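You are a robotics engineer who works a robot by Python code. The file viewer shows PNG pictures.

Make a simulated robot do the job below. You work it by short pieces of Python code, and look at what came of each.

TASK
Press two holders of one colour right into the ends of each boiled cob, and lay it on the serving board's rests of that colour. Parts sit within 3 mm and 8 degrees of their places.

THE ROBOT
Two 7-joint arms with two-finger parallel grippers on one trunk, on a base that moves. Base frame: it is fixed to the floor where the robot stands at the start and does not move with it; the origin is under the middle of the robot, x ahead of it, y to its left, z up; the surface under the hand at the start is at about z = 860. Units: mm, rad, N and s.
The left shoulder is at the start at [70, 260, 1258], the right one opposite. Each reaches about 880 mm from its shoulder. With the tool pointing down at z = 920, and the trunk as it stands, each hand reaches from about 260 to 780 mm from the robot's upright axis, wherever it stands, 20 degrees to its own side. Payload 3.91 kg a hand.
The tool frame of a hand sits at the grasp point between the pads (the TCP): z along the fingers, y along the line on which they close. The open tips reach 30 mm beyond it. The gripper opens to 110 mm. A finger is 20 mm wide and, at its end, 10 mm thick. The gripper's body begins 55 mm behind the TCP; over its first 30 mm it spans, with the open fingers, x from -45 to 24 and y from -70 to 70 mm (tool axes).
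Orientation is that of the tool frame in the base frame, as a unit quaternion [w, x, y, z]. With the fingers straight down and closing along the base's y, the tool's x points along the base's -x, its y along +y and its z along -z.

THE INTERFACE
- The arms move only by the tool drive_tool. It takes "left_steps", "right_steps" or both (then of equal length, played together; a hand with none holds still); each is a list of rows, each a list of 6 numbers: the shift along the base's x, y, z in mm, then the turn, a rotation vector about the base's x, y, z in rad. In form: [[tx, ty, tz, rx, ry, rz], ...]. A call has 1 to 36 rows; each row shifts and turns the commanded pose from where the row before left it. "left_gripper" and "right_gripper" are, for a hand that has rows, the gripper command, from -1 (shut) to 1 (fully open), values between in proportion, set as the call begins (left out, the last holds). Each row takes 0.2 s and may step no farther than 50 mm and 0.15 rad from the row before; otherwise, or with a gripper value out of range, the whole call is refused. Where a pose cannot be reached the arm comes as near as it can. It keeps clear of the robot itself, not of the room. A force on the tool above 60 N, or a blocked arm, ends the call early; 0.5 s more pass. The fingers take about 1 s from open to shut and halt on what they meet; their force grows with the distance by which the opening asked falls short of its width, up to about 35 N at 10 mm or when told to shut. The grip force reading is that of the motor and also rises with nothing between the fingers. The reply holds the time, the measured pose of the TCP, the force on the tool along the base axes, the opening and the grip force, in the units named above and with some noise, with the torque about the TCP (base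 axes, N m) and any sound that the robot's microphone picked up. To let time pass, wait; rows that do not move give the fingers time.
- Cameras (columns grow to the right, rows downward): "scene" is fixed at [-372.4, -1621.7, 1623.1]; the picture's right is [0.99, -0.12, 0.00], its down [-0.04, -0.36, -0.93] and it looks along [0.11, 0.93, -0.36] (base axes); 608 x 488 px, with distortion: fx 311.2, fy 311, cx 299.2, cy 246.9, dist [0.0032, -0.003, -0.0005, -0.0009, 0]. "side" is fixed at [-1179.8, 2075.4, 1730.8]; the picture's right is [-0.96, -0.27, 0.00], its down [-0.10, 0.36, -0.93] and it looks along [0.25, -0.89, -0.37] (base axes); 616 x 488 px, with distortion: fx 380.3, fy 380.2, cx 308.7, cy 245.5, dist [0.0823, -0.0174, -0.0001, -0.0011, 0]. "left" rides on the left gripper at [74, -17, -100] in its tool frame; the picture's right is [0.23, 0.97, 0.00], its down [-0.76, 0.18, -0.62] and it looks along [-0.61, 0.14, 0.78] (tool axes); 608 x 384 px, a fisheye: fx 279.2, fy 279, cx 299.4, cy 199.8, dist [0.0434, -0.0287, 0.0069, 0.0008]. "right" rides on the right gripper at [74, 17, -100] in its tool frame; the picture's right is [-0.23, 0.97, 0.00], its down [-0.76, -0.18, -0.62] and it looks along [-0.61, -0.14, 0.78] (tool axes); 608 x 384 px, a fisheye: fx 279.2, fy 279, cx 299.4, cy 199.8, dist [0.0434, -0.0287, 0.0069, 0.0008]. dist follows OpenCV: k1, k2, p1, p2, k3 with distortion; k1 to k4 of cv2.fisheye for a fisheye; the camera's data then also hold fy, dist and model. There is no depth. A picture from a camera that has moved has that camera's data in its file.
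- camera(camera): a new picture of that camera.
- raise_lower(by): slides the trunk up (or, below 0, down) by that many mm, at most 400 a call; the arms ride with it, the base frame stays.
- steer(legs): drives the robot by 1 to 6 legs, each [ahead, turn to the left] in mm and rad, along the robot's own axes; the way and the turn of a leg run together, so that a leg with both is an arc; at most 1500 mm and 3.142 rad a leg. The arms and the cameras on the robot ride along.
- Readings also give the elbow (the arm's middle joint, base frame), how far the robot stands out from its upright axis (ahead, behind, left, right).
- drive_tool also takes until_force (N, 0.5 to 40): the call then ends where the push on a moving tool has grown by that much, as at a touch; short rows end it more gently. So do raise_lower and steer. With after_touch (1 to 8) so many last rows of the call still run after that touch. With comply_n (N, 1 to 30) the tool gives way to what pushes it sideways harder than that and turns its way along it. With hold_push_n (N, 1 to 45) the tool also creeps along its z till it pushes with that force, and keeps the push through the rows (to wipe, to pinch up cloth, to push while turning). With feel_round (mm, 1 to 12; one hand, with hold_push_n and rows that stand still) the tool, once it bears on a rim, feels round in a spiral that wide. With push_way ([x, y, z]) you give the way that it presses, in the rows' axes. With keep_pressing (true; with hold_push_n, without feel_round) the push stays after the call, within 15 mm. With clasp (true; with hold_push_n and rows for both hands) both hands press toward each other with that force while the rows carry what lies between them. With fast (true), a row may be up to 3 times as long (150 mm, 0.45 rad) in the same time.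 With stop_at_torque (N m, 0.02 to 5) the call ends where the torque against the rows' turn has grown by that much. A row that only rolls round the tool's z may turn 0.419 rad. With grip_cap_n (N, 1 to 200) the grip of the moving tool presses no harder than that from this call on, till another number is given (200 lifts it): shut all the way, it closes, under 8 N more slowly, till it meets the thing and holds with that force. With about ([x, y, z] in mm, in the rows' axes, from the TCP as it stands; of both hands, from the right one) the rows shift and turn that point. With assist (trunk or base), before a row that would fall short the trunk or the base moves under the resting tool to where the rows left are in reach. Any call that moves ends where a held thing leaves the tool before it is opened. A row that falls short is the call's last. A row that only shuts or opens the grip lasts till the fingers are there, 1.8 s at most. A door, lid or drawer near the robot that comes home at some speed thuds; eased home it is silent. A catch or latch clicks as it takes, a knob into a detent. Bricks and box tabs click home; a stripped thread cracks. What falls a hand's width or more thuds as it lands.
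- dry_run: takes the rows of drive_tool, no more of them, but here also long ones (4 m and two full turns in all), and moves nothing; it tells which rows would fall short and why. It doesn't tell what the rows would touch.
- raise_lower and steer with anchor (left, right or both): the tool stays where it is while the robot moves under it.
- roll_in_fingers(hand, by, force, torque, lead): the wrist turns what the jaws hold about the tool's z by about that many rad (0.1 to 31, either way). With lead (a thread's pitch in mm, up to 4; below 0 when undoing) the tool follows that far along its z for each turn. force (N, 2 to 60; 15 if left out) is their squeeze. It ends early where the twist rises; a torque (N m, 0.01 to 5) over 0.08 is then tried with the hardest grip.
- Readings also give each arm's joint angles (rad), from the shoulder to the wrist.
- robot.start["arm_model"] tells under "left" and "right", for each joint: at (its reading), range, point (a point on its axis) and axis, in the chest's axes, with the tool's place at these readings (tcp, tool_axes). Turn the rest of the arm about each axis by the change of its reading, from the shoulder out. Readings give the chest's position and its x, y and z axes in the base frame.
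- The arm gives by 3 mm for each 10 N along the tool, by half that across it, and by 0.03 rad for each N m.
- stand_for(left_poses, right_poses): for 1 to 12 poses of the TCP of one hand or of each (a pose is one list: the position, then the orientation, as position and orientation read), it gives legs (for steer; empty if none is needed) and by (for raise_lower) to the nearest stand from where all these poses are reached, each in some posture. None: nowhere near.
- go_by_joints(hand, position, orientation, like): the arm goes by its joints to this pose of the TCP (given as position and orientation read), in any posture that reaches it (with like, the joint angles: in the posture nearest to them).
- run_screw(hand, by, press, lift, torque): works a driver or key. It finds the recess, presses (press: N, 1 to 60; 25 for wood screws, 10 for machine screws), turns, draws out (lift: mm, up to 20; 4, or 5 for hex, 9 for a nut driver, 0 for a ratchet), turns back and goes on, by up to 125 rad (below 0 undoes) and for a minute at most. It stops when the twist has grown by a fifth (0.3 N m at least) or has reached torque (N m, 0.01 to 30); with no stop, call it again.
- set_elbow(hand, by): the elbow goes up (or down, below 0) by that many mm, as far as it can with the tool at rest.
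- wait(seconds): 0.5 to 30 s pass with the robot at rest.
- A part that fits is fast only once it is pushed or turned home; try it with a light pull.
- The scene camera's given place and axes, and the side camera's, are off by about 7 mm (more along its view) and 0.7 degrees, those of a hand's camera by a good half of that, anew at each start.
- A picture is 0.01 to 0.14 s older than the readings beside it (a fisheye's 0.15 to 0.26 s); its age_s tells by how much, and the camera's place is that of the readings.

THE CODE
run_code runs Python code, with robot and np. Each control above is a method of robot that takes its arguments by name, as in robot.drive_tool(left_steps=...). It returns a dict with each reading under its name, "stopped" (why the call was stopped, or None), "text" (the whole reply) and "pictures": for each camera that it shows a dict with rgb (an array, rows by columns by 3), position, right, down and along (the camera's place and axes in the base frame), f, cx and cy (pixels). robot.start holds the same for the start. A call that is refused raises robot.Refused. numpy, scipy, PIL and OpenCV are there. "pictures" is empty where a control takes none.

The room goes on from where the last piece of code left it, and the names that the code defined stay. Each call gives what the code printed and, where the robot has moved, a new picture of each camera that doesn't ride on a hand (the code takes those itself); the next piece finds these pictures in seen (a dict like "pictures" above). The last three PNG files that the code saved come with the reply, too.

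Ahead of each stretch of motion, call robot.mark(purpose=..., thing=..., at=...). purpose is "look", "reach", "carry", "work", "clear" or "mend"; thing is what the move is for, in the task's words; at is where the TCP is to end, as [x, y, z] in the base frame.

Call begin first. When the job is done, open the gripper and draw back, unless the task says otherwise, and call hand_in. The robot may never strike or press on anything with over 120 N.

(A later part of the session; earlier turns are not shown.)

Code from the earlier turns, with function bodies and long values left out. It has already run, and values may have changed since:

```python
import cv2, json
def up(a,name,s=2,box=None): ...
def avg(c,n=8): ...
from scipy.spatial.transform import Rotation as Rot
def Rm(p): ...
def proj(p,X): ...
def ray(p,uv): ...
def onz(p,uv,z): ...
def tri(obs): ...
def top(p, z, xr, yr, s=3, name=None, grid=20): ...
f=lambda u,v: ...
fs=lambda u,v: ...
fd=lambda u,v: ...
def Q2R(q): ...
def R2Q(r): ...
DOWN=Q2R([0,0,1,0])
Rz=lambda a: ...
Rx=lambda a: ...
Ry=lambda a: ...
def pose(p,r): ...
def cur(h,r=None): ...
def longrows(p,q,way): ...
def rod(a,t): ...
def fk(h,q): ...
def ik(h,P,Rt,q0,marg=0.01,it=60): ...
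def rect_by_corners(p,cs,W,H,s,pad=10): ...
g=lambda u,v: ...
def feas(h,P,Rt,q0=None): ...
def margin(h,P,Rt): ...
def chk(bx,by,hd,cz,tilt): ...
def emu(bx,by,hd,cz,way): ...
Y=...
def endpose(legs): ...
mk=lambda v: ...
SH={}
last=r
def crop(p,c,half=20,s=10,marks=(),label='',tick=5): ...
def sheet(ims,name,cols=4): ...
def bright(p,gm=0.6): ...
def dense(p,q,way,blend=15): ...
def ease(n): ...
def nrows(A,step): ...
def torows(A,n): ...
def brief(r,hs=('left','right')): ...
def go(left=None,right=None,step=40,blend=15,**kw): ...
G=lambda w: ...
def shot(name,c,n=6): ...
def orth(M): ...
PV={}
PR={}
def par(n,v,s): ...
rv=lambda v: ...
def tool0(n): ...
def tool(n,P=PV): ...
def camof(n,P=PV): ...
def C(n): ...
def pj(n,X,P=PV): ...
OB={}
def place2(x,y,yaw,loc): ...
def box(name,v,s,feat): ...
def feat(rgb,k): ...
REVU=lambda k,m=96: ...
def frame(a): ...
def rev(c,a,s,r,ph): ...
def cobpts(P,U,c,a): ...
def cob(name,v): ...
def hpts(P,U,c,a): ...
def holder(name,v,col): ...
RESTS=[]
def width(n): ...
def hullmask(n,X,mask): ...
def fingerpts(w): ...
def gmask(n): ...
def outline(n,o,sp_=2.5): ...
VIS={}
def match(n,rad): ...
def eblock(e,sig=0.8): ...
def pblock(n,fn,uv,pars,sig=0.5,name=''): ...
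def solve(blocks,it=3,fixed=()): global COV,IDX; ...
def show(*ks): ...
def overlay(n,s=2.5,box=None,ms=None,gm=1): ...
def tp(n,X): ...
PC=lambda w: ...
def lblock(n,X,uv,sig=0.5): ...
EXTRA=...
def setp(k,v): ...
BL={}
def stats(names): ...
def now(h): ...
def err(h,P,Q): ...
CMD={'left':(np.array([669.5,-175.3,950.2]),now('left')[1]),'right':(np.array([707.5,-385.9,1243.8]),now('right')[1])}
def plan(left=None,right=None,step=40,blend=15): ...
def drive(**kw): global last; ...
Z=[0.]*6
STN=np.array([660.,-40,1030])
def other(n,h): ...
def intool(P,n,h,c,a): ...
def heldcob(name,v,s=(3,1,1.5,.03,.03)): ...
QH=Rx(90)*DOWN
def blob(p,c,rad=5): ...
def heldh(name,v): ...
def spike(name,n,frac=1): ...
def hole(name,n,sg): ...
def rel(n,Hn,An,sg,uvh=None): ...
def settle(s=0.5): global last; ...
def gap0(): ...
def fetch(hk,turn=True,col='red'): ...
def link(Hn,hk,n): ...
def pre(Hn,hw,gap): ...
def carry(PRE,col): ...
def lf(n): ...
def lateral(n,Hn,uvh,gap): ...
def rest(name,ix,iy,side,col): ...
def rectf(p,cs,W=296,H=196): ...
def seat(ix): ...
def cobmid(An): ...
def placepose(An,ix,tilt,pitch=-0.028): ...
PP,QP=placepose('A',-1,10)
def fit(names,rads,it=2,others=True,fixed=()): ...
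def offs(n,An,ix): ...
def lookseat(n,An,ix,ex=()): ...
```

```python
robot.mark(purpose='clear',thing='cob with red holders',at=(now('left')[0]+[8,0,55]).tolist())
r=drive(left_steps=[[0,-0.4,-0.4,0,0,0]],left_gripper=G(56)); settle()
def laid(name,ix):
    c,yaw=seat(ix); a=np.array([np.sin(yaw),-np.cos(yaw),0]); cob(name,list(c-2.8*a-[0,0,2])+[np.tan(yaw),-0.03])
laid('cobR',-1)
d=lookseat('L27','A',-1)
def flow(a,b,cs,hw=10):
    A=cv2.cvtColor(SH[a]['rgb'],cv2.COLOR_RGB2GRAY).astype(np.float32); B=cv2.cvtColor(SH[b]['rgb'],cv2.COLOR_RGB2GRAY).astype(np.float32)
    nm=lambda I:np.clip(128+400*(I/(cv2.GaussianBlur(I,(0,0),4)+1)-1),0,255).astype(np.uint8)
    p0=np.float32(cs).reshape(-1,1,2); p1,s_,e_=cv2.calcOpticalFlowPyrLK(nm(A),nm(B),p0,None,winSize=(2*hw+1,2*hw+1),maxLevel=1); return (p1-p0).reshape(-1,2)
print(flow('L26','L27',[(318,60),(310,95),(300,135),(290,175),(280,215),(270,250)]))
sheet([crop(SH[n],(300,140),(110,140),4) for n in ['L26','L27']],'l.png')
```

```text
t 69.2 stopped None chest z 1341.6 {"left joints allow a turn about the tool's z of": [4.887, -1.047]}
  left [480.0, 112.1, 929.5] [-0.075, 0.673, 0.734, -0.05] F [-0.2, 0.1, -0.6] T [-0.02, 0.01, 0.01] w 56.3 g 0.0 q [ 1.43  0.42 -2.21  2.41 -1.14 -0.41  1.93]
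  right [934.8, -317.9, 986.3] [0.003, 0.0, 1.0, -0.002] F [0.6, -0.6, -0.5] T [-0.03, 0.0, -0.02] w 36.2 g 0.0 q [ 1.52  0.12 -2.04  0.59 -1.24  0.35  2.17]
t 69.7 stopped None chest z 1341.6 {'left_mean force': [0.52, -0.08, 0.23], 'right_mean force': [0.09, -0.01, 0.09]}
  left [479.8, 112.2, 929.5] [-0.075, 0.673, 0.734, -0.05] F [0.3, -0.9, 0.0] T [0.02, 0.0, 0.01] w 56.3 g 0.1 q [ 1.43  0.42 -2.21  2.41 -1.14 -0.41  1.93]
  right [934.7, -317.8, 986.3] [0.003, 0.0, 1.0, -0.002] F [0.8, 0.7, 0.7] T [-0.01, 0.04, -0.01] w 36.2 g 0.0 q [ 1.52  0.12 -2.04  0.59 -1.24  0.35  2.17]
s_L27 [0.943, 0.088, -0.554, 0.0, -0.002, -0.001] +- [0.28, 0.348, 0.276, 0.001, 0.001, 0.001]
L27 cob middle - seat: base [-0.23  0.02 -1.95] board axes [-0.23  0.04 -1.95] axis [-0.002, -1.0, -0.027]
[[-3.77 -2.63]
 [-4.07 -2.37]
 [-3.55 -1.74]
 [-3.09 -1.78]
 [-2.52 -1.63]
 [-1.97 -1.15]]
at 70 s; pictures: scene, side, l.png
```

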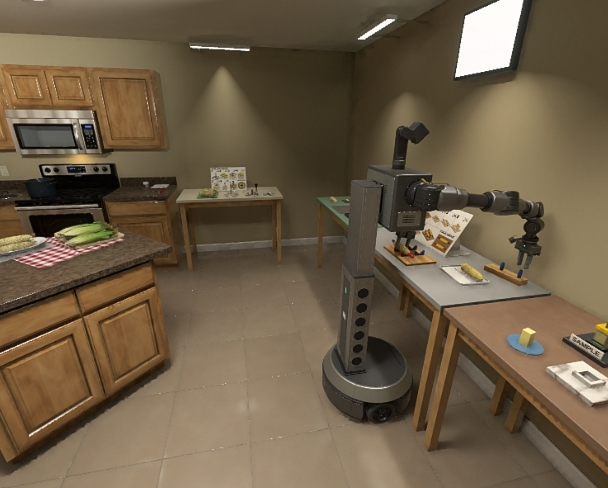

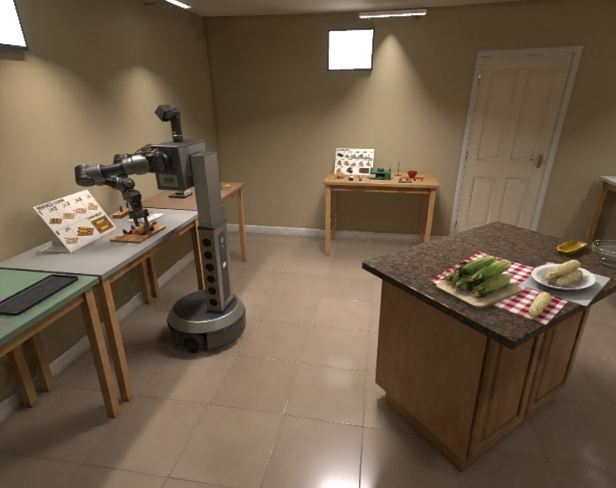

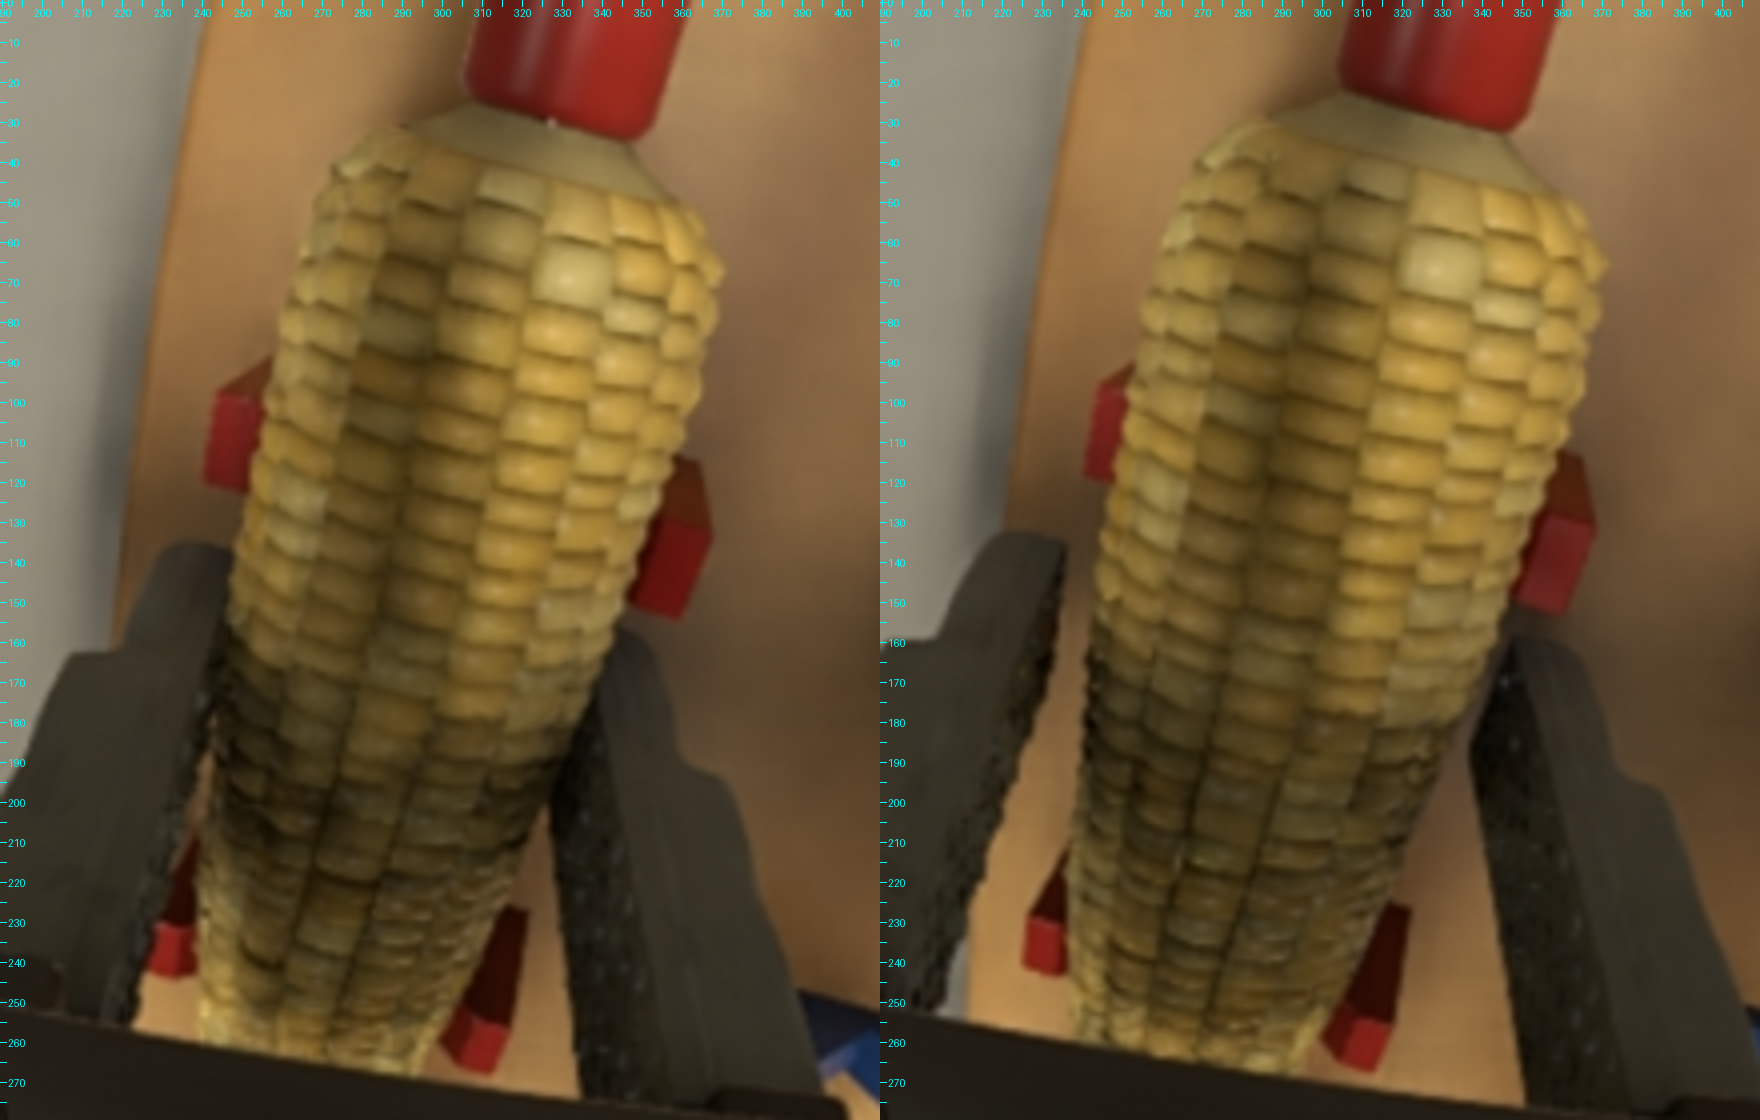

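```python
c2=PV['cob2']; print(c2); g2=np.array([c2[0]-13*c2[3],c2[1]+13,904.5]); Qg2=Y(-90+np.degrees(c2[3]))
p,q=CMD['left']; zt=q.apply([0,0,1])
robot.mark(purpose='reach',thing='boiled cob (far one)',at=g2.tolist())
HV=g2+[0,0,46]
go(left=[(p-55*zt,q),([600,10,1005],Rz(2)*Ry(4)*Y(-90)),(g2+[-6,12,75],Qg2),(HV,Qg2)],step=38,blend=10); settle(); err('left',HV,Qg2)
shot('L28','left'); shot('R28','right'); VIS['L28']=['cob2','block','h2']; VIS['R28']=['block','h2','h4']; tool('L28'); tool('R28')
for n in ['L28','R28']: PR['s_'+n][1][:]=[1,1,1,.002,.002,.002]
fit(['L28','R28'],[5,3,2]); stats(['L28','R28']); show('s_L28','s_R28','cob2','h4','h2','tz')
o,T=tool('L28'); print('tool',o,'cob in tool',T.T@(PV['cob2'][:3]-o))
overlay('L28').save('l.png')
```

```text
[ 738.91 -219.25  888.84    0.01    0.01]
t 73.3 stopped None chest z 1343.8 {"left joints allow a turn about the tool's z of": [4.363, -1.745]}
  left [740.2, -206.4, 950.7] [-0.001, 0.706, 0.709, -0.001] F [-0.6, 0.4, 0.6] T [0.0, 0.0, 0.01] w 56.3 g 0.0 q [ 1.52 -0.41 -2.1   1.01 -1.11  0.22  1.43]
  right [934.6, -317.9, 986.5] [0.003, 0.0, 1.0, -0.002] F [0.6, -0.2, -0.1] T [0.04, -0.01, -0.01] w 36.2 g 0.1 q [ 1.51  0.12 -2.04  0.58 -1.24  0.35  2.17]
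t 73.8 stopped None chest z 1343.8 {'left_mean force': [-0.31, -0.08, 0.23], 'right_mean force': [0.12, 0.05, 0.0]}
  left [740.4, -206.1, 950.4] [-0.001, 0.706, 0.709, -0.001] F [-0.7, 0.5, -0.1] T [0.0, -0.05, 0.01] w 56.3 g 0.0 q [ 1.52 -0.41 -2.1   1.01 -1.11  0.22  1.43]
  right [934.7, -317.9, 986.4] [0.003, 0.0, 1.0, -0.002] F [0.4, 0.6, 0.1] T [0.03, 0.02, -0.01] w 36.2 g 0.1 q [ 1.51  0.12 -2.04  0.58 -1.24  0.35  2.17]
  left now [ 739.36 -207.05  951.41] err [ 0.51 -0.81  0.91] deg [-0.02  0.04 -0.05]
L28 cob2 210 -0.01/0.27 block 145 -0.01/0.12 h2 53 0.00/0.11
R28 block 208 0.00/0.12 h2 52 0.12/0.23 h4 50 0.12/0.35
s_L28 [0.158, -0.469, -1.252, -0.0, -0.001, -0.001] +- [0.24, 0.253, 0.315, 0.001, 0.001, 0.001]
s_R28 [0.024, 1.259, 0.53, 0.001, 0.001, -0.001] +- [0.318, 0.307, 0.34, 0.001, 0.002, 0.001]
cob2 [738.95, -219.329, 888.731, 0.003, 0.012] +- [0.235, 0.281, 0.39, 0.001, 0.003]
h4 [940.152, -310.608, -0.011, 0.009] +- [0.344, 0.301, 0.005, 0.004]
h2 [914.656, -214.167, -0.003, 0.001] +- [0.296, 0.228, 0.004, 0.003]
tz [862.537] +- [0.34]
tool [ 739.51 -207.52  950.16] cob in tool [-11.78  -0.59  61.43]
at 74 s; pictures: scene, side, l.png
```

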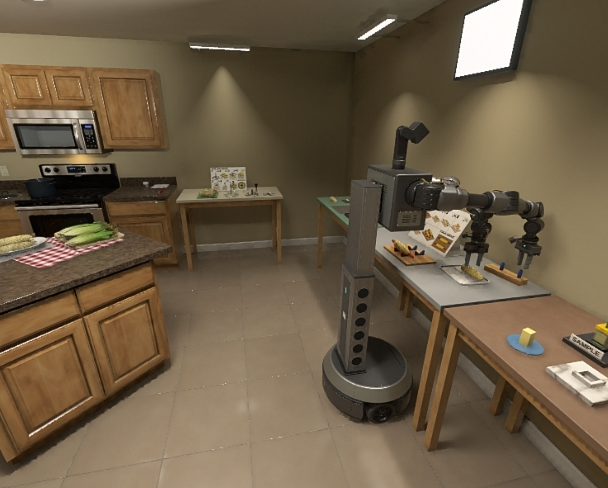

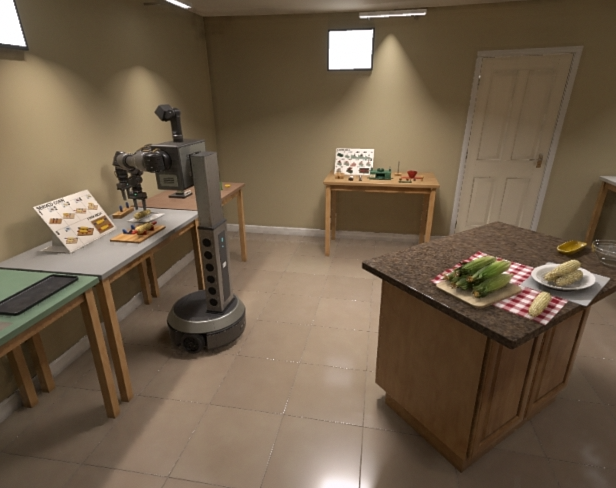

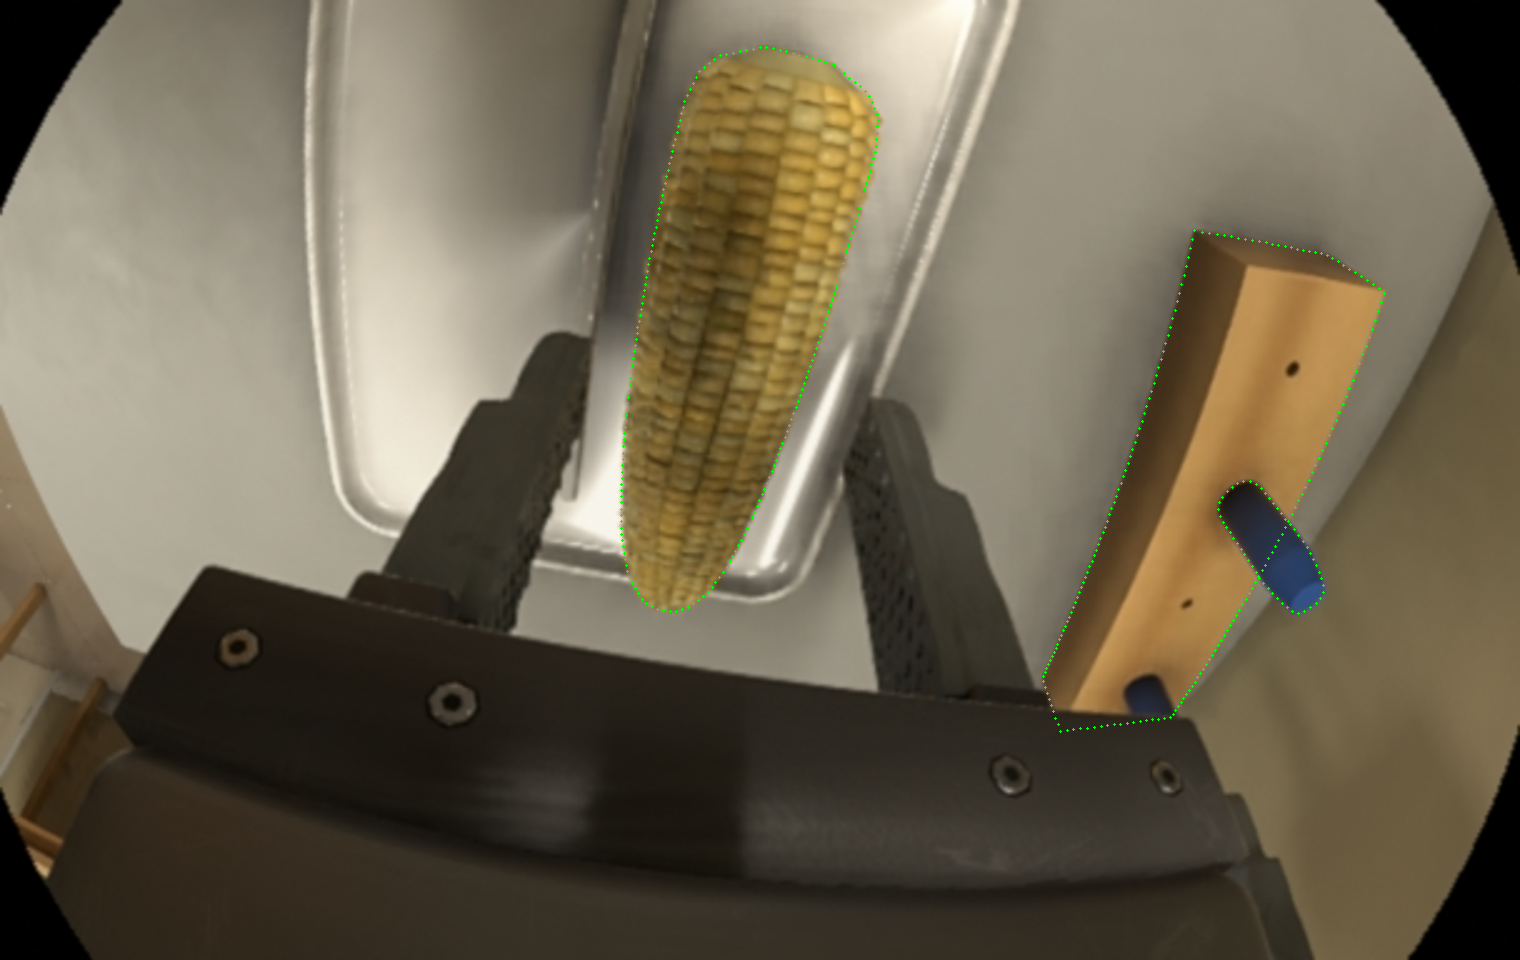

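```python
TL=np.array([738.8,-206.3,904.5]); TR=np.array([939.6,-310.4,930.])
oL=tool('L28')[0]; oR=tool('R28')[0]
lw=[(CMD['left'][0]+TL-oL,Qg2)]; e=CMD['right'][0]-oR
rw=[(TR+e+[0,0,42],Y(0)),(TR+e,Y(0))]
rows=plan(left=lw,right=rw,step=15,blend=5); t=robot.dry_run(**rows)['text']; print(t)
both='every row' in t
if not both: rows=plan(left=lw,step=15); t=robot.dry_run(**rows)['text']; print(t); assert 'every row' in t
robot.mark(purpose='reach',thing='boiled cob (far one) and blue holder',at=TL.tolist())
r=drive(**rows,until_force=6); err('left',TL,Qg2); err('right',TR,Y(0))
shot('L29','left'); shot('R29','right')
sheet([crop(SH['L29'],(300,140),(110,140),3),crop(SH['R29'],(300,140),(110,140),3)],'l.png')
```

```text
every row is in reach
t 76.6 stopped None chest z 1342.6 {"left joints allow a turn about the tool's z of": [4.189, -2.094], "right joints allow a turn about the tool's z of": [0.698, -5.585]}
  left [737.9, -204.1, 903.2] [-0.001, 0.706, 0.709, -0.001] F [0.4, 0.2, 0.2] T [0.0, 0.02, 0.01] w 56.3 g 0.0 q [ 1.34 -0.41 -1.97  0.83 -1.2   0.04  1.24]
  right [938.3, -313.1, 931.0] [-0.002, 0.002, 1.0, -0.001] F [0.4, -0.4, 0.3] T [-0.02, -0.02, -0.01] w 36.2 g 0.1 q [ 1.4  -0.02 -2.38  0.33 -1.05  0.67  2.24]
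  left now [ 737.69 -206.16  905.54] err [-1.11  0.14  1.04] deg [-0.07  0.14 -0.13]
  right now [ 940.42 -311.13  930.05] err [ 0.82 -0.73  0.05] deg [-0.12  0.14 -0.1 ]
at 77 s; pictures: scene, side, l.png
```

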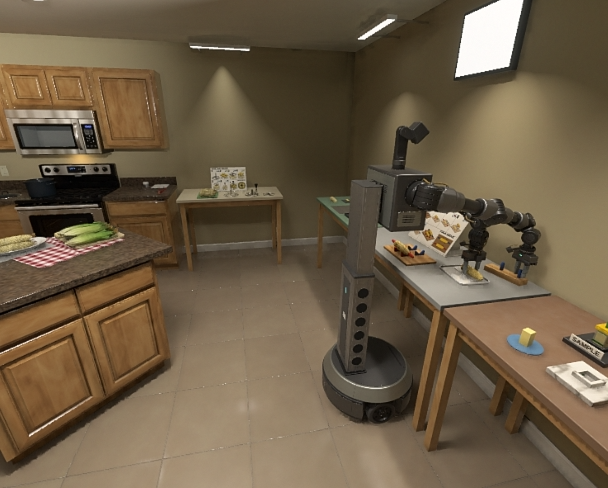

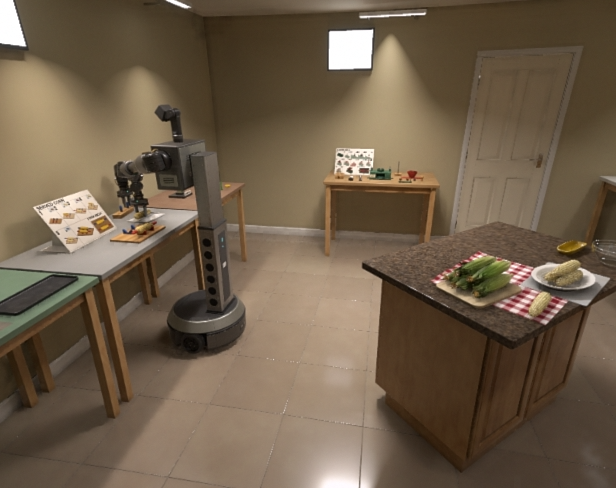

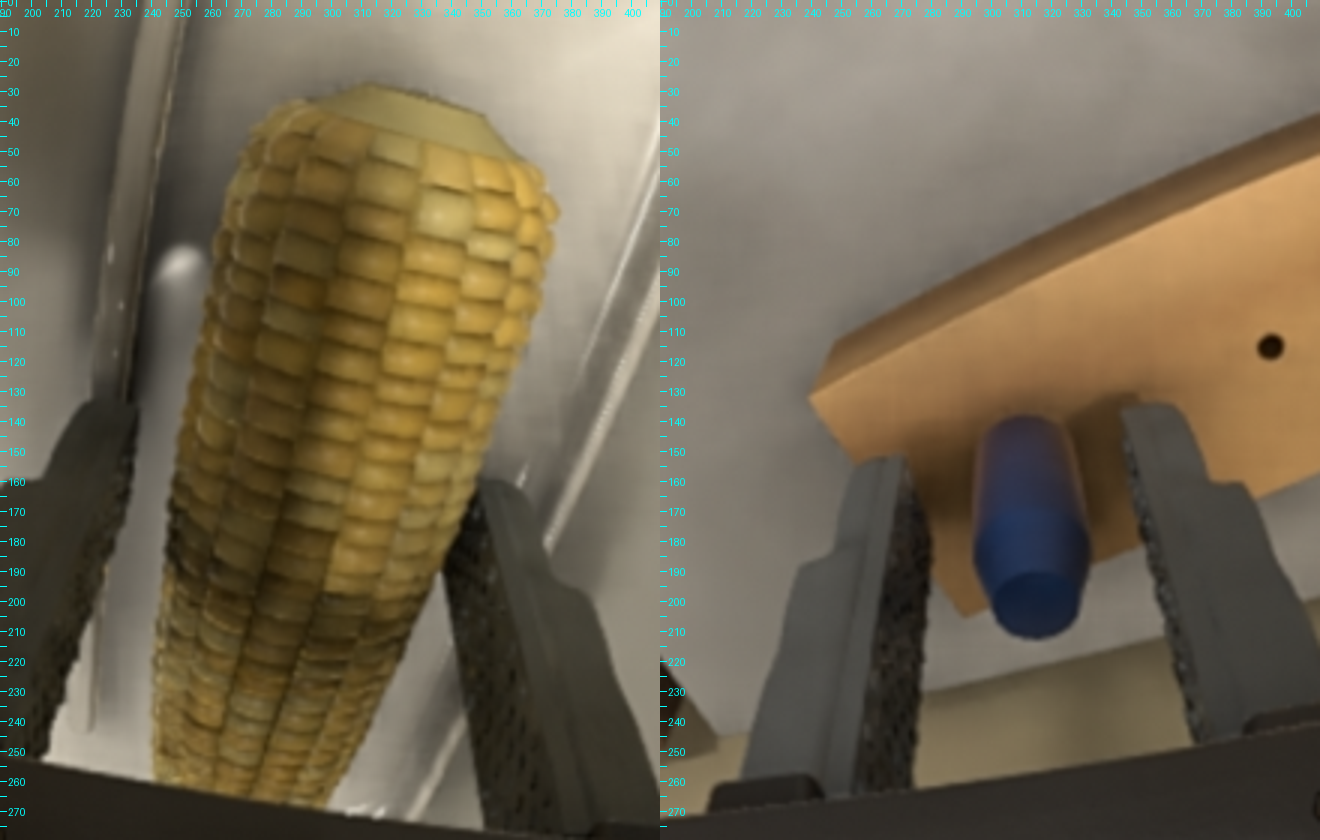

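```python
drive(left_steps=[[0.6,0,0,0,0,0]],right_steps=[[0,0.7,0,0,0,0]],left_gripper=-1,right_gripper=-1)
if min(last['right_grasp_force'],last['left_grasp_force'])<25: drive(right_steps=[Z]*3)
assert min(last['right_grasp_force'],last['left_grasp_force'])>25 and last['right_grip_width']>15 and last['left_grip_width']>38
shot('L30','left'); shot('R30','right')
heldcob('B',PV['A']+[-1,0,0,0,0],(3,.4,1.2,.01,.005)); heldh('H4',[0,0,39,0,0]); OB['H4']['feat']='blue'
VIS['L30']=['B','block','h2']; VIS['R30']=['block','H4','h2']; tool('L30'); tool('R30'); link('H4','h4','R30')
for n in ['L30','R30']: PR['s_'+n][1][:]=[1,1,1,.002,.002,.002]
fit(['L30','R30'],[4,3,2]); stats(['L30','R30']); show('B','A','H4')
q=PV['B']; hw=STN+Y(-270).apply(q[:3]-PV['cobshape'][0]/2*np.array([-1,q[3],q[4]]))+[0.5,-1,2]; PRE=pre('H4',hw,16); print(hw,PRE)
pL=CMD['left'][0]; p=CMD['right'][0]
lw=[([pL[0],pL[1],972],Qg2),([680,-90,1015],Y(-180)),(STN,Y(-270))]
rw=[([p[0],p[1],990],Y(0)),([815,-290,1018],Rx(48)*DOWN),(PRE+[8,-55,0],Rx(89)*DOWN),(PRE,QH)]
rows=plan(left=lw,right=rw,step=40,blend=10)
def track(h,rows):
    p,q=CMD[h]; o=[]
    for row in rows[h+'_steps']: p=p+np.array(row[:3]); q=Rot.from_rotvec(row[3:])*q; o.append((p,q))
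    return o
ds=[]
for (a,qa),(b,qb) in zip(track('left',rows),track('right',rows)):
    Xc=a+qa.apply(cobpts(PV,REVU(14,12),q[:3],np.array([-1,q[3],q[4]]))); Xr=b+qb.apply([[0,0,z] for z in range(-100,66,11)]+[[90,17,-100],[0,70,-55],[0,-70,-55]])
    ds.append(np.linalg.norm(Xc[:,None]-Xr[None],axis=2).min())
print(np.round(ds)); t=robot.dry_run(**rows)['text']; print(t)
```

```text
t 77.9 stopped None chest z 1342.5 {"left joints allow a turn about the tool's z of": [4.189, -2.094], "right joints allow a turn about the tool's z of": [0.698, -5.585]}
  left [738.7, -205.0, 903.8] [0.001, 0.705, 0.709, 0.0] F [0.2, 0.5, 1.1] T [-0.01, 0.05, -0.03] w 42.2 g 34.4 q [ 1.34 -0.41 -1.97  0.82 -1.2   0.04  1.23]
  right [938.5, -310.2, 929.9] [-0.002, 0.002, 1.0, -0.001] F [-0.1, -0.1, 0.1] T [0.01, -0.01, -0.05] w 17.4 g 35.4 q [ 1.4  -0.03 -2.38  0.33 -1.05  0.66  2.24]
L30 B 154 -0.01/0.48 block 138 0.00/0.13 h2 59 0.00/0.13
R30 block 213 0.00/0.13 H4 25 -0.03/0.21 h2 74 0.03/0.19
B [-13.775, 0.081, 19.415, -0.004, -0.015] +- [0.281, 0.099, 0.392, 0.001, 0.004]
A [-13.172, 0.135, 18.435, -0.003, -0.018] +- [0.271, 0.087, 0.345, 0.001, 0.003]
H4 [-0.832, 0.036, 38.537, -0.005, -0.001] +- [0.283, 0.244, 0.407, 0.006, 0.006]
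[ 660.12 -109.54 1011.32] [ 659.09 -187.34 1011.31]
[161. 151. 156. 170. 176. 182. 190. 197. 191. 183. 176. 168. 161. 155.
 143. 128. 114. 101.  90.  80.  72.  66.  62.  54.  36.  21.  15.]
every row is in reach
at 78 s; pictures: scene, side
```

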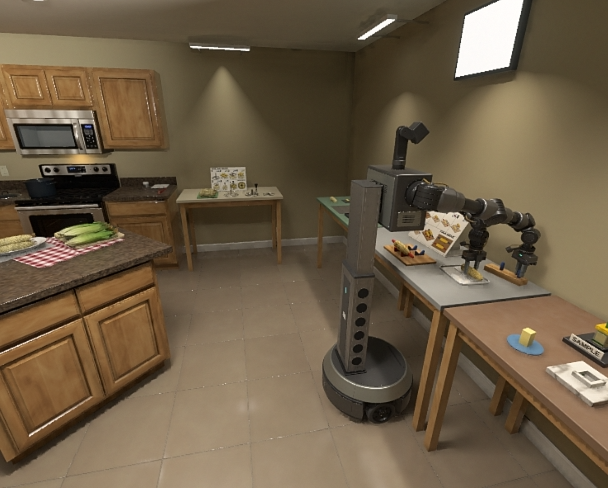

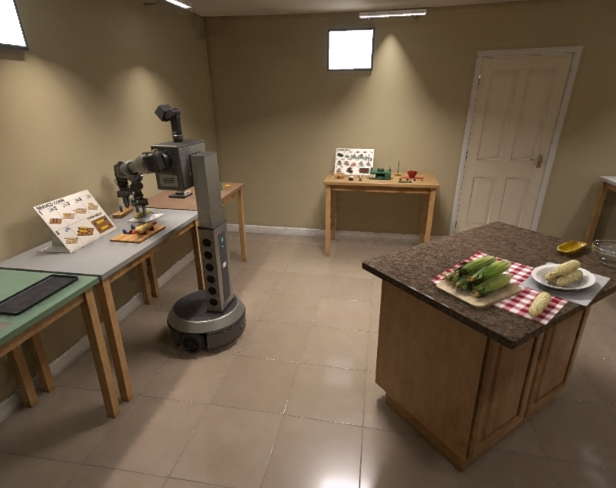

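```python
robot.mark(purpose='carry',thing='blue holder to the cob',at=PRE.tolist())
drive(**rows); settle(); err('left',STN,Y(-270)); err('right',PRE,QH)
def lookhole(k,Hn,An,sg):
    n='R%d'%k; l='L%d'%k; shot(n,'right',8); shot(l,'left',8); tool(n); tool(l)
    for m in (n,l): PR['s_'+m][1][:3]=0.8
    pr=pj(n,hole(An,n,sg)(PV)); g_=cv2.GaussianBlur(SH[n]['rgb'].astype(np.float32).mean(2),(0,0),1.2); u0,v0=np.round(pr).astype(int)
    w=g_[v0-7:min(v0+6,133),u0-8:u0+9]; j,i=np.unravel_index(w.argmin(),w.shape); uvh=blob(SH[n],(u0-8+i,v0-7+j),4); print('hole px',uvh,'pred',pr)
    sheet([crop(SH[n],(309,128),24,15,[uvh,pj(n,spike(Hn,n)(PV))]),crop(SH[l],(325,24),24,15,[pj(l,hole(An,l,sg)(PV)),pj(l,spike(Hn,l)(PV))])],'a.png')
    return uvh,rel(n,Hn,An,sg,uvh)
uvh,(d,ax,ha)=lookhole(31,'H4','B',-1)
```

```text
t 83.8 stopped None chest z 1343.0 {"left joints allow a turn about the tool's z of": [1.745, -4.363], "right joints allow a turn about the tool's z of": [0.698, -5.585]}
  left [660.2, -41.4, 1028.5] [0.0, 0.707, -0.707, -0.001] F [-0.5, 0.6, -1.7] T [0.03, 0.0, 0.03] w 42.2 g 33.9 q [ 1.85  0.03 -2.15  1.97 -0.94  0.05 -1.32]
  right [659.8, -187.0, 1011.3] [-0.001, -0.001, 0.706, 0.708] F [0.5, -0.4, -1.1] T [0.02, -0.03, -0.01] w 17.4 g 35.3 q [ 0.59  0.83 -1.24  1.84 -0.21  0.54  2.29]
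t 84.3 stopped None chest z 1343.0 {'left_mean force': [0.35, -0.16, -2.53], 'right_mean force': [0.06, -0.09, -0.4]}
  left [660.1, -41.6, 1028.4] [0.0, 0.708, -0.706, -0.001] F [0.0, -0.4, -2.8] T [-0.01, 0.01, 0.02] w 42.2 g 34.4 q [ 1.85  0.03 -2.15  1.97 -0.94  0.05 -1.32]
  right [659.6, -186.2, 1012.4] [-0.001, -0.001, 0.706, 0.708] F [0.0, 0.2, 0.1] T [0.0, 0.05, -0.02] w 17.4 g 35.4 q [ 0.59  0.83 -1.24  1.84 -0.21  0.54  2.29]
  left now [ 660.03  -41.33 1028.51] err [ 0.03 -1.33 -1.49] deg [0.   0.02 0.11]
  right now [ 660.39 -185.79 1013.86] err [1.3  1.55 2.55] deg [0.14 0.06 0.05]
hole px [304.33 126.48] pred [298.54 125.94]
hole by model [ 659.77 -109.7  1007.82] by ray [ 661.02 -109.76 1011.55]
tip->hole [-0.26 14.23 -2.47] cob axis [0.002, 1.0, 0.015] holder axis [0.004, 1.0, 0.002] hole in tool [-0.7  -2.48 76.02]
at 84 s; pictures: scene, side, a.png
```

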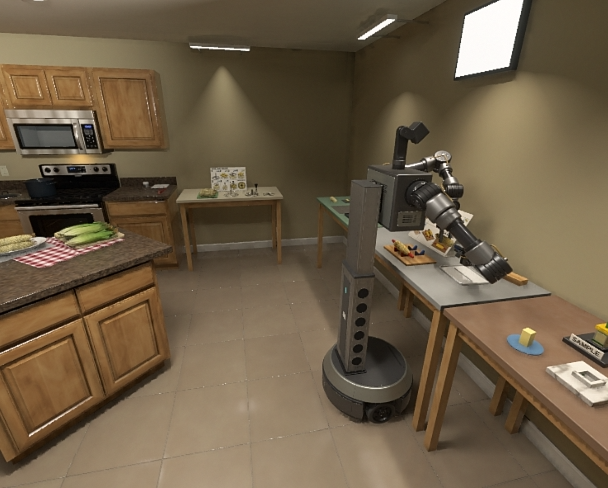

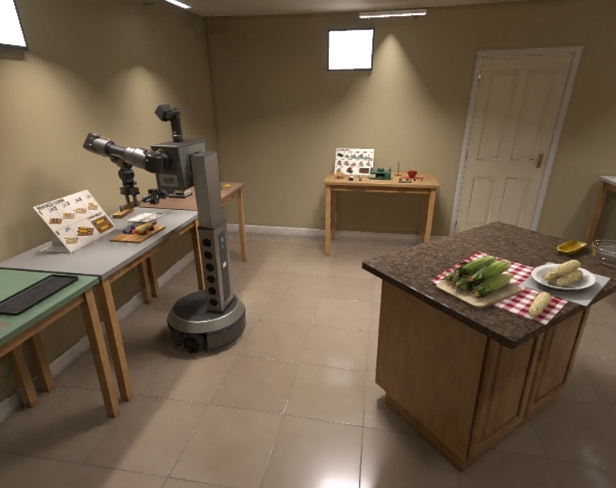

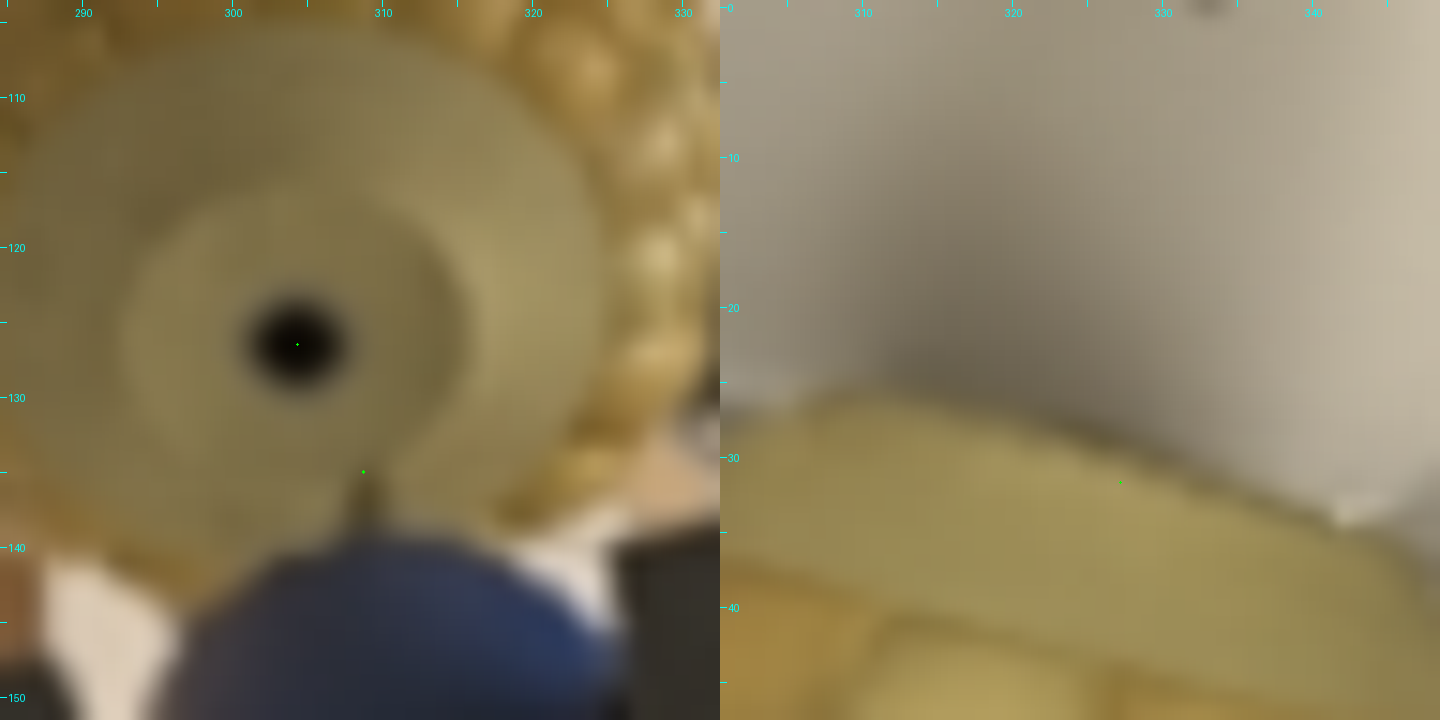

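```python
robot.mark(purpose='work',thing='blue holder into the cob',at=(now('right')[0]+[-0.7,36.5,-2.4]).tolist())
drive(right_steps=[[-0.3,3,-1.0,0,0,0],[-0.4,4,-1.1,0,0,0],[0,2,-0.3,0,0,0]]+[Z]*3)
uvh,(d,ax,ha)=lookhole(32,'H4','B',-1)
```

```text
t 85.5 stopped None chest z 1343.0 {'left_mean force': [-0.01, -0.14, -2.13], 'right_mean force': [0.11, 0.07, -0.07], "right joints allow a turn about the tool's z of": [0.698, -5.585]}
  left [660.2, -41.6, 1028.4] [0.0, 0.708, -0.706, -0.001] F [-0.5, -0.2, -1.6] T [-0.02, 0.0, -0.01] w 42.2 g 34.2 q [ 1.85  0.03 -2.15  1.97 -0.94  0.05 -1.32]
  right [657.4, -178.4, 1009.8] [-0.001, -0.001, 0.706, 0.708] F [0.0, -0.1, 0.1] T [-0.03, -0.01, -0.02] w 17.4 g 35.5 q [ 0.58  0.81 -1.24  1.83 -0.21  0.52  2.28]
hole px [308.79 131.6 ] pred [303.36 130.4 ]
hole by model [ 659.76 -109.71 1007.82] by ray [ 661.38 -109.76 1011.1 ]
tip->hole [0.7  6.61 0.15] cob axis [0.002, 1.0, 0.015] holder axis [0.003, 1.0, 0.004] hole in tool [-1.66  0.14 68.41]
at 86 s; pictures: scene, side, a.png
```

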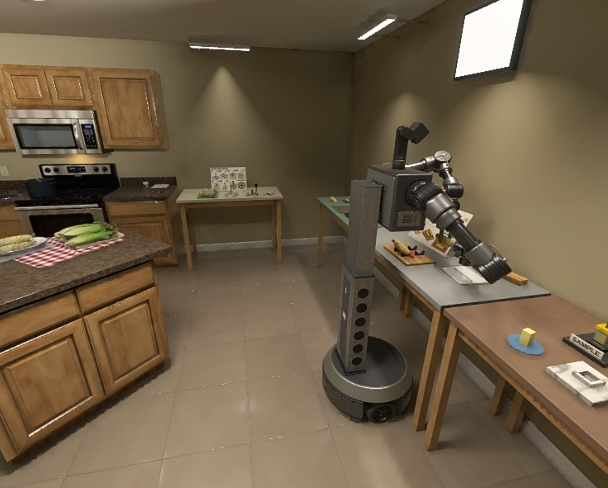

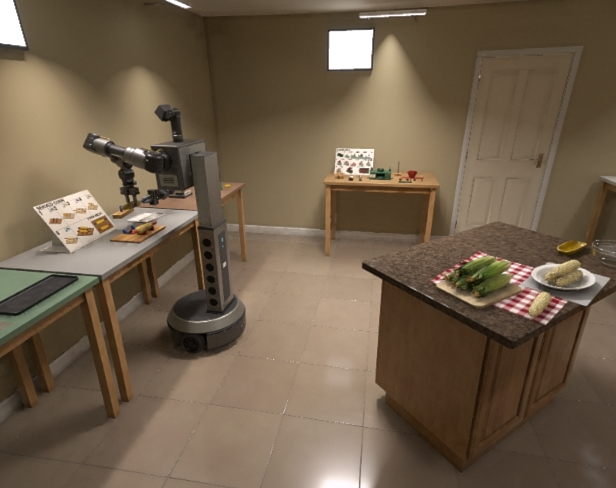

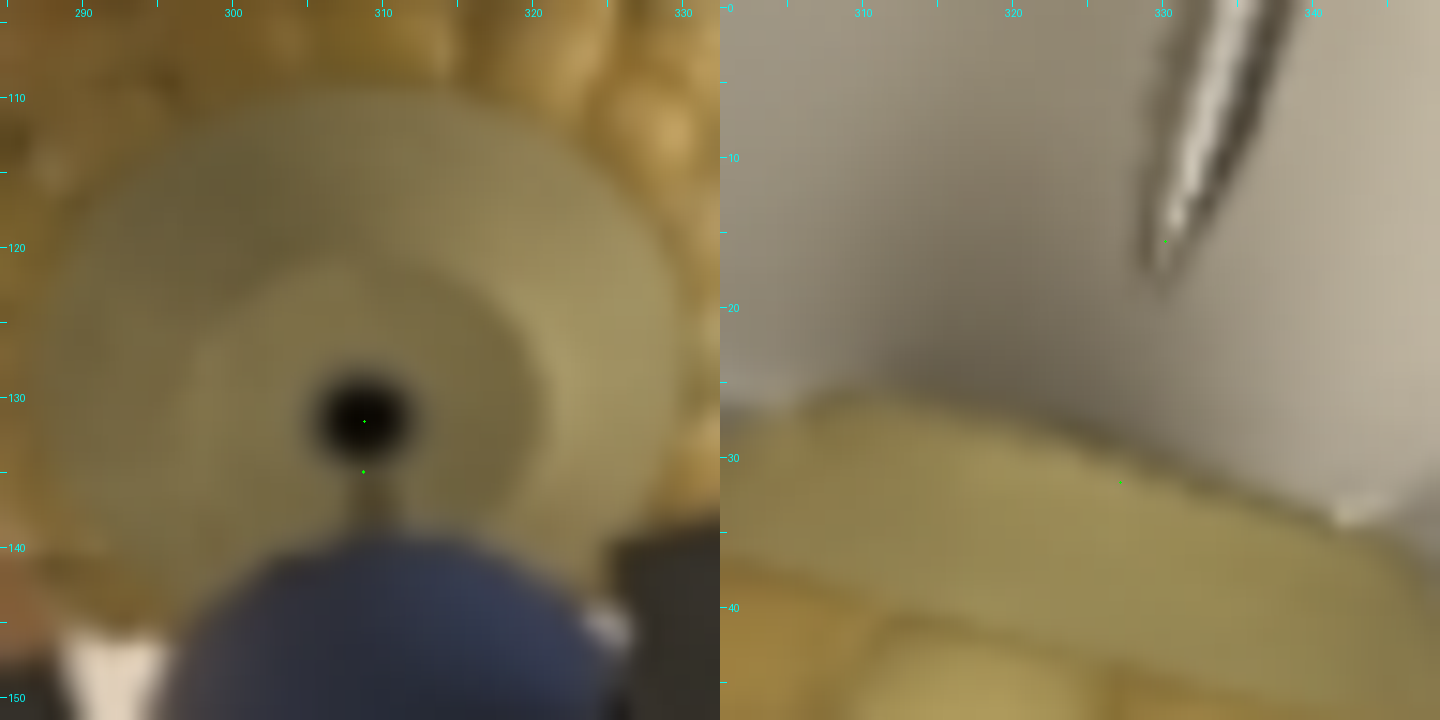

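```python
g1=gap0()
r=drive(right_steps=[[0,2,0,0,0,0],[0,3,0,0,0,0]]+[[0,4,0,0,0,0]]*2,until_force=7); tv=gap0()-g1; print('travel',tv)
if not r['stopped'] and tv[1]>9.5:
    rem=28.5-tv[1]+(25+r['right_ft_force'][1])/1.24; print(rem)
    r=drive(right_steps=[[0,rem/9,0,0,0,0]]*9,until_force=28); print('travel',gap0()-g1)
shot('R33','right'); shot('L33','left',4)
sheet([crop(SH['R33'],(309,150),70,5),crop(SH['L33'],(315,70),70,5)],'a.png')
```

```text
t 86.7 stopped None chest z 1343.0 {"right joints allow a turn about the tool's z of": [0.873, -5.585]}
  left [660.3, -41.0, 1028.0] [-0.002, 0.708, -0.706, -0.002] F [0.3, 1.4, -2.4] T [0.08, 0.02, 0.04] w 42.2 g 34.9 q [ 1.85  0.02 -2.15  1.97 -0.94  0.05 -1.32]
  right [658.7, -167.0, 1009.9] [-0.001, -0.001, 0.705, 0.709] F [0.2, -1.6, 1.2] T [0.05, 0.0, 0.04] w 17.4 g 35.4 q [ 0.59  0.78 -1.24  1.83 -0.22  0.5   2.28]
travel [ 1.2 10.8  0.5]
36.570967741935476
t 88.9 stopped None chest z 1343.0 {"right joints allow a turn about the tool's z of": [0.873, -5.585], 'heard': 'snap'}
  left [661.4, -30.3, 1027.7] [-0.008, 0.708, -0.706, -0.008] F [-0.6, 29.0, -1.0] T [0.23, 0.04, -0.1] w 42.2 g 34.6 q [ 1.85  0.03 -2.16  1.98 -0.96  0.05 -1.32]
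  right [658.6, -140.5, 1008.8] [0.001, 0.002, 0.706, 0.709] F [0.0, -28.6, -1.9] T [0.24, 0.02, -0.01] w 17.4 g 35.2 q [ 0.58  0.72 -1.24  1.82 -0.22  0.44  2.27]
travel [ 0.  26.6 -0.3]
at 89 s; pictures: scene, side, a.png
```

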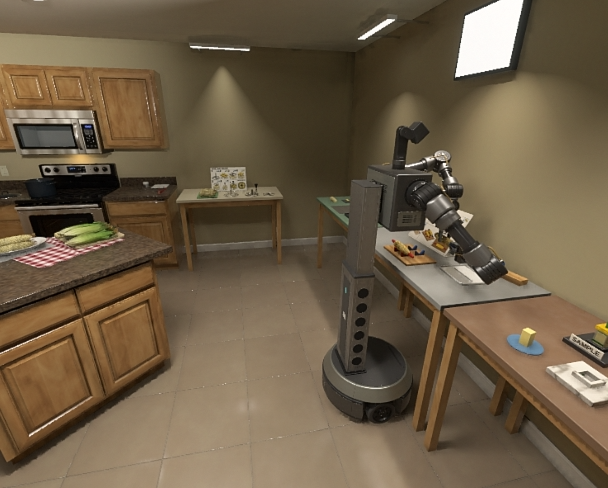

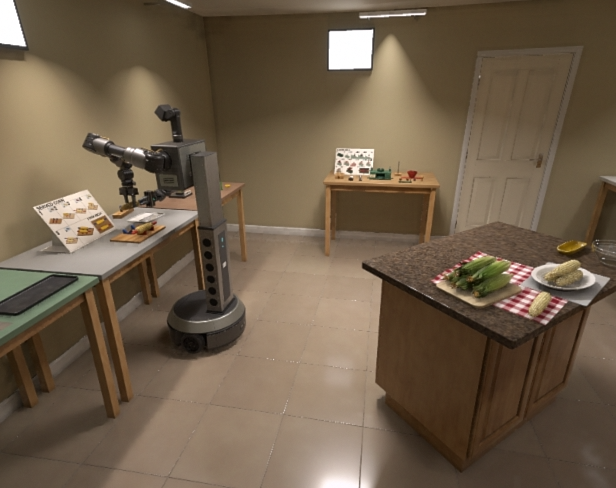

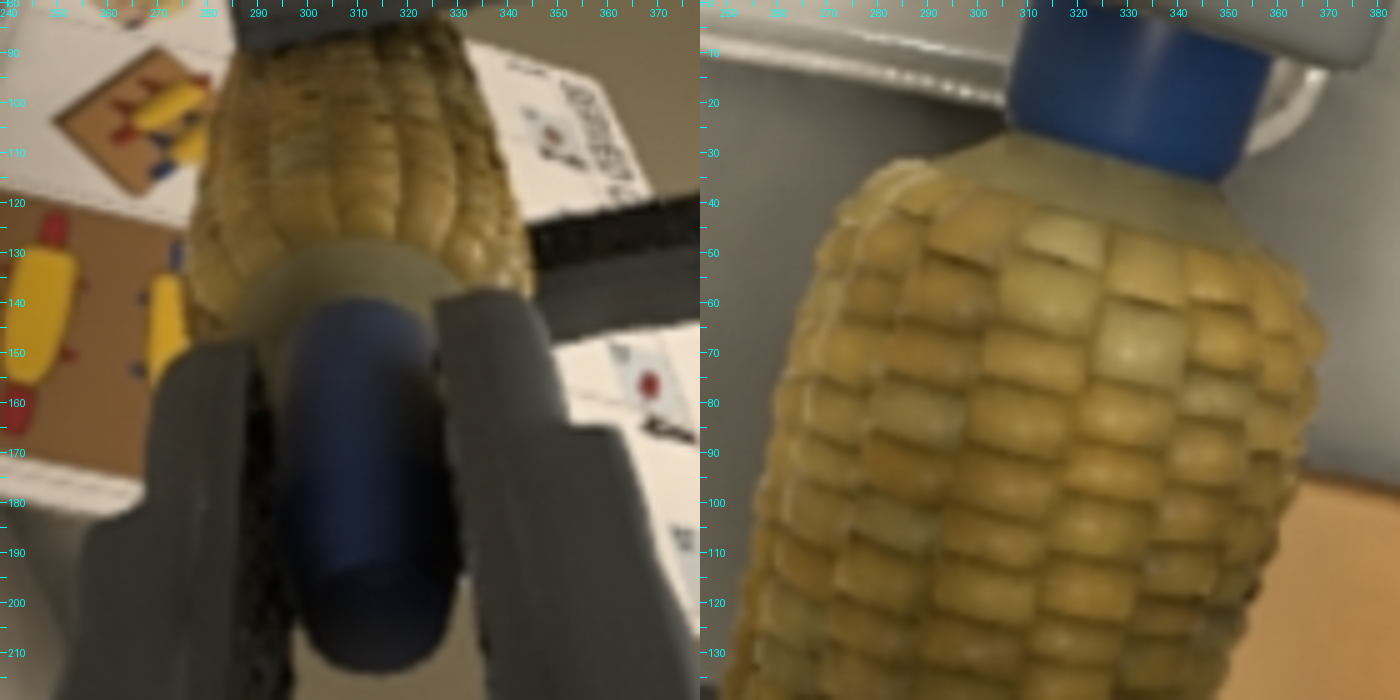

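```python
robot.mark(purpose='work',thing='blue holder, light pull to check',at=(now('right')[0]+[0,-12,0]).tolist())
r=drive(right_steps=[[0,-7,0,0,0,0]]*3+[[0,-3.5,0,0,0,0],[0,-1.8,0,0,0,0]]+[Z]*2); tv=gap0()-g1; print('travel',tv,gap0())
shot('R34','right'); shot('L34','left')
assert tv[1]>25.5 and r['right_mean force'][1]>2.5
robot.mark(purpose='clear',thing='blue holder',at=(now('right')[0]+[0,-60,0]).tolist())
drive(right_steps=[[0,0.5,0,0,0,0]],right_gripper=G(36))
if last['right_grip_width']<30: drive(right_steps=[Z]*2)
assert last['right_grip_width']>30
rows,TR=fetch('h2',col='blue'); t=robot.dry_run(**rows)['text']; print(t); assert 'every row' in t
drive(**rows); err('right',TR,Y(0)); err('left',STN,Y(-90))
shot('R35','right'); shot('L35','left'); VIS['R35']=['block','h2']; tool('R35'); PR['s_R35'][1][:3]=[1,1,3]; fit(['R35'],[5,3,2]); stats(['R35']); show('s_R35','h2','block')
sheet([crop(SH['L34'],(315,70),70,4),crop(SH['L35'],(315,70),70,4),crop(SH['R35'],(309,130),70,4)],'a.png')
```

```text
t 90.4 stopped None chest z 1343.0 {'left_mean force': [-0.63, -5.4, -2.05], 'right_mean force': [1.35, 4.89, 0.37], "right joints allow a turn about the tool's z of": [0.873, -5.585]}
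  left [659.6, -44.8, 1029.3] [-0.002, -0.707, 0.708, -0.001] F [-1.5, -4.8, -2.9] T [-0.07, 0.01, 0.0] w 42.2 g 33.9 q [ 1.85  0.02 -2.15  1.97 -0.94  0.05 -1.32]
  right [657.6, -153.8, 1010.1] [-0.001, 0.001, 0.706, 0.708] F [0.8, 5.5, 0.1] T [0.0, 0.03, -0.03] w 17.4 g 34.9 q [ 0.58  0.75 -1.23  1.83 -0.23  0.47  2.28]
travel [ 0.8 27.8 -0.6] [  -2.  -109.   -19.2]
t 92.1 stopped None chest z 1343.0 {"right joints allow a turn about the tool's z of": [0.873, -5.585]}
  left [661.3, -41.4, 1027.5] [-0.001, 0.708, -0.707, -0.001] F [-0.1, -0.4, -2.8] T [-0.01, -0.04, -0.01] w 42.2 g 34.6 q [ 1.85  0.03 -2.15  1.97 -0.94  0.05 -1.32]
  right [657.2, -153.7, 1010.8] [-0.001, 0.0, 0.706, 0.708] F [0.2, 0.0, -0.2] T [-0.02, -0.01, -0.03] w 36.3 g 0.0 q [ 0.58  0.75 -1.23  1.83 -0.23  0.47  2.27]
28 28 [ -8.65 -25.95 -47.54 -66.87 -75.15 -76.55]
every row is in reach
t 98.2 stopped None chest z 1342.9 {"left joints allow a turn about the tool's z of": [4.887, -1.222], "right joints allow a turn about the tool's z of": [1.047, -5.76]}
  left [660.0, -41.0, 1029.0] [0.001, 0.707, 0.707, 0.001] F [0.1, 0.1, -2.5] T [-0.02, 0.01, -0.02] w 42.2 g 34.3 q [ 1.68  0.11 -1.91  1.96 -1.23 -0.02  1.76]
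  right [912.4, -213.9, 980.0] [-0.002, -0.002, 1.0, 0.001] F [-0.3, 0.5, 0.5] T [-0.04, 0.01, 0.03] w 36.3 g 0.0 q [ 1.49 -0.06 -2.04  0.56 -1.25  0.35  2.31]
  right now [ 914.54 -213.23  979.09] err [ 0.93  1.98 -0.91] deg [0.03 0.23 0.17]
  left now [ 661.39  -41.97 1030.78] err [ 1.39 -1.97  0.78] deg [-0.12 -0.07  0.13]
R35 block 211 -0.00/0.13 h2 51 0.25/0.37
s_R35 [-1.422, -0.476, 2.453, 0.0, 0.001, -0.002] +- [0.253, 0.229, 0.299, 0.001, 0.001, 0.001]
h2 [914.671, -214.175, -0.0, -0.0] +- [0.278, 0.214, 0.003, 0.002]
block [921.105, -237.962, 0.258, 59.104, 208.553, 29.71] +- [0.278, 0.224, 0.001, 0.1, 0.264, 0.121]
at 98 s; pictures: scene, side, a.png
```

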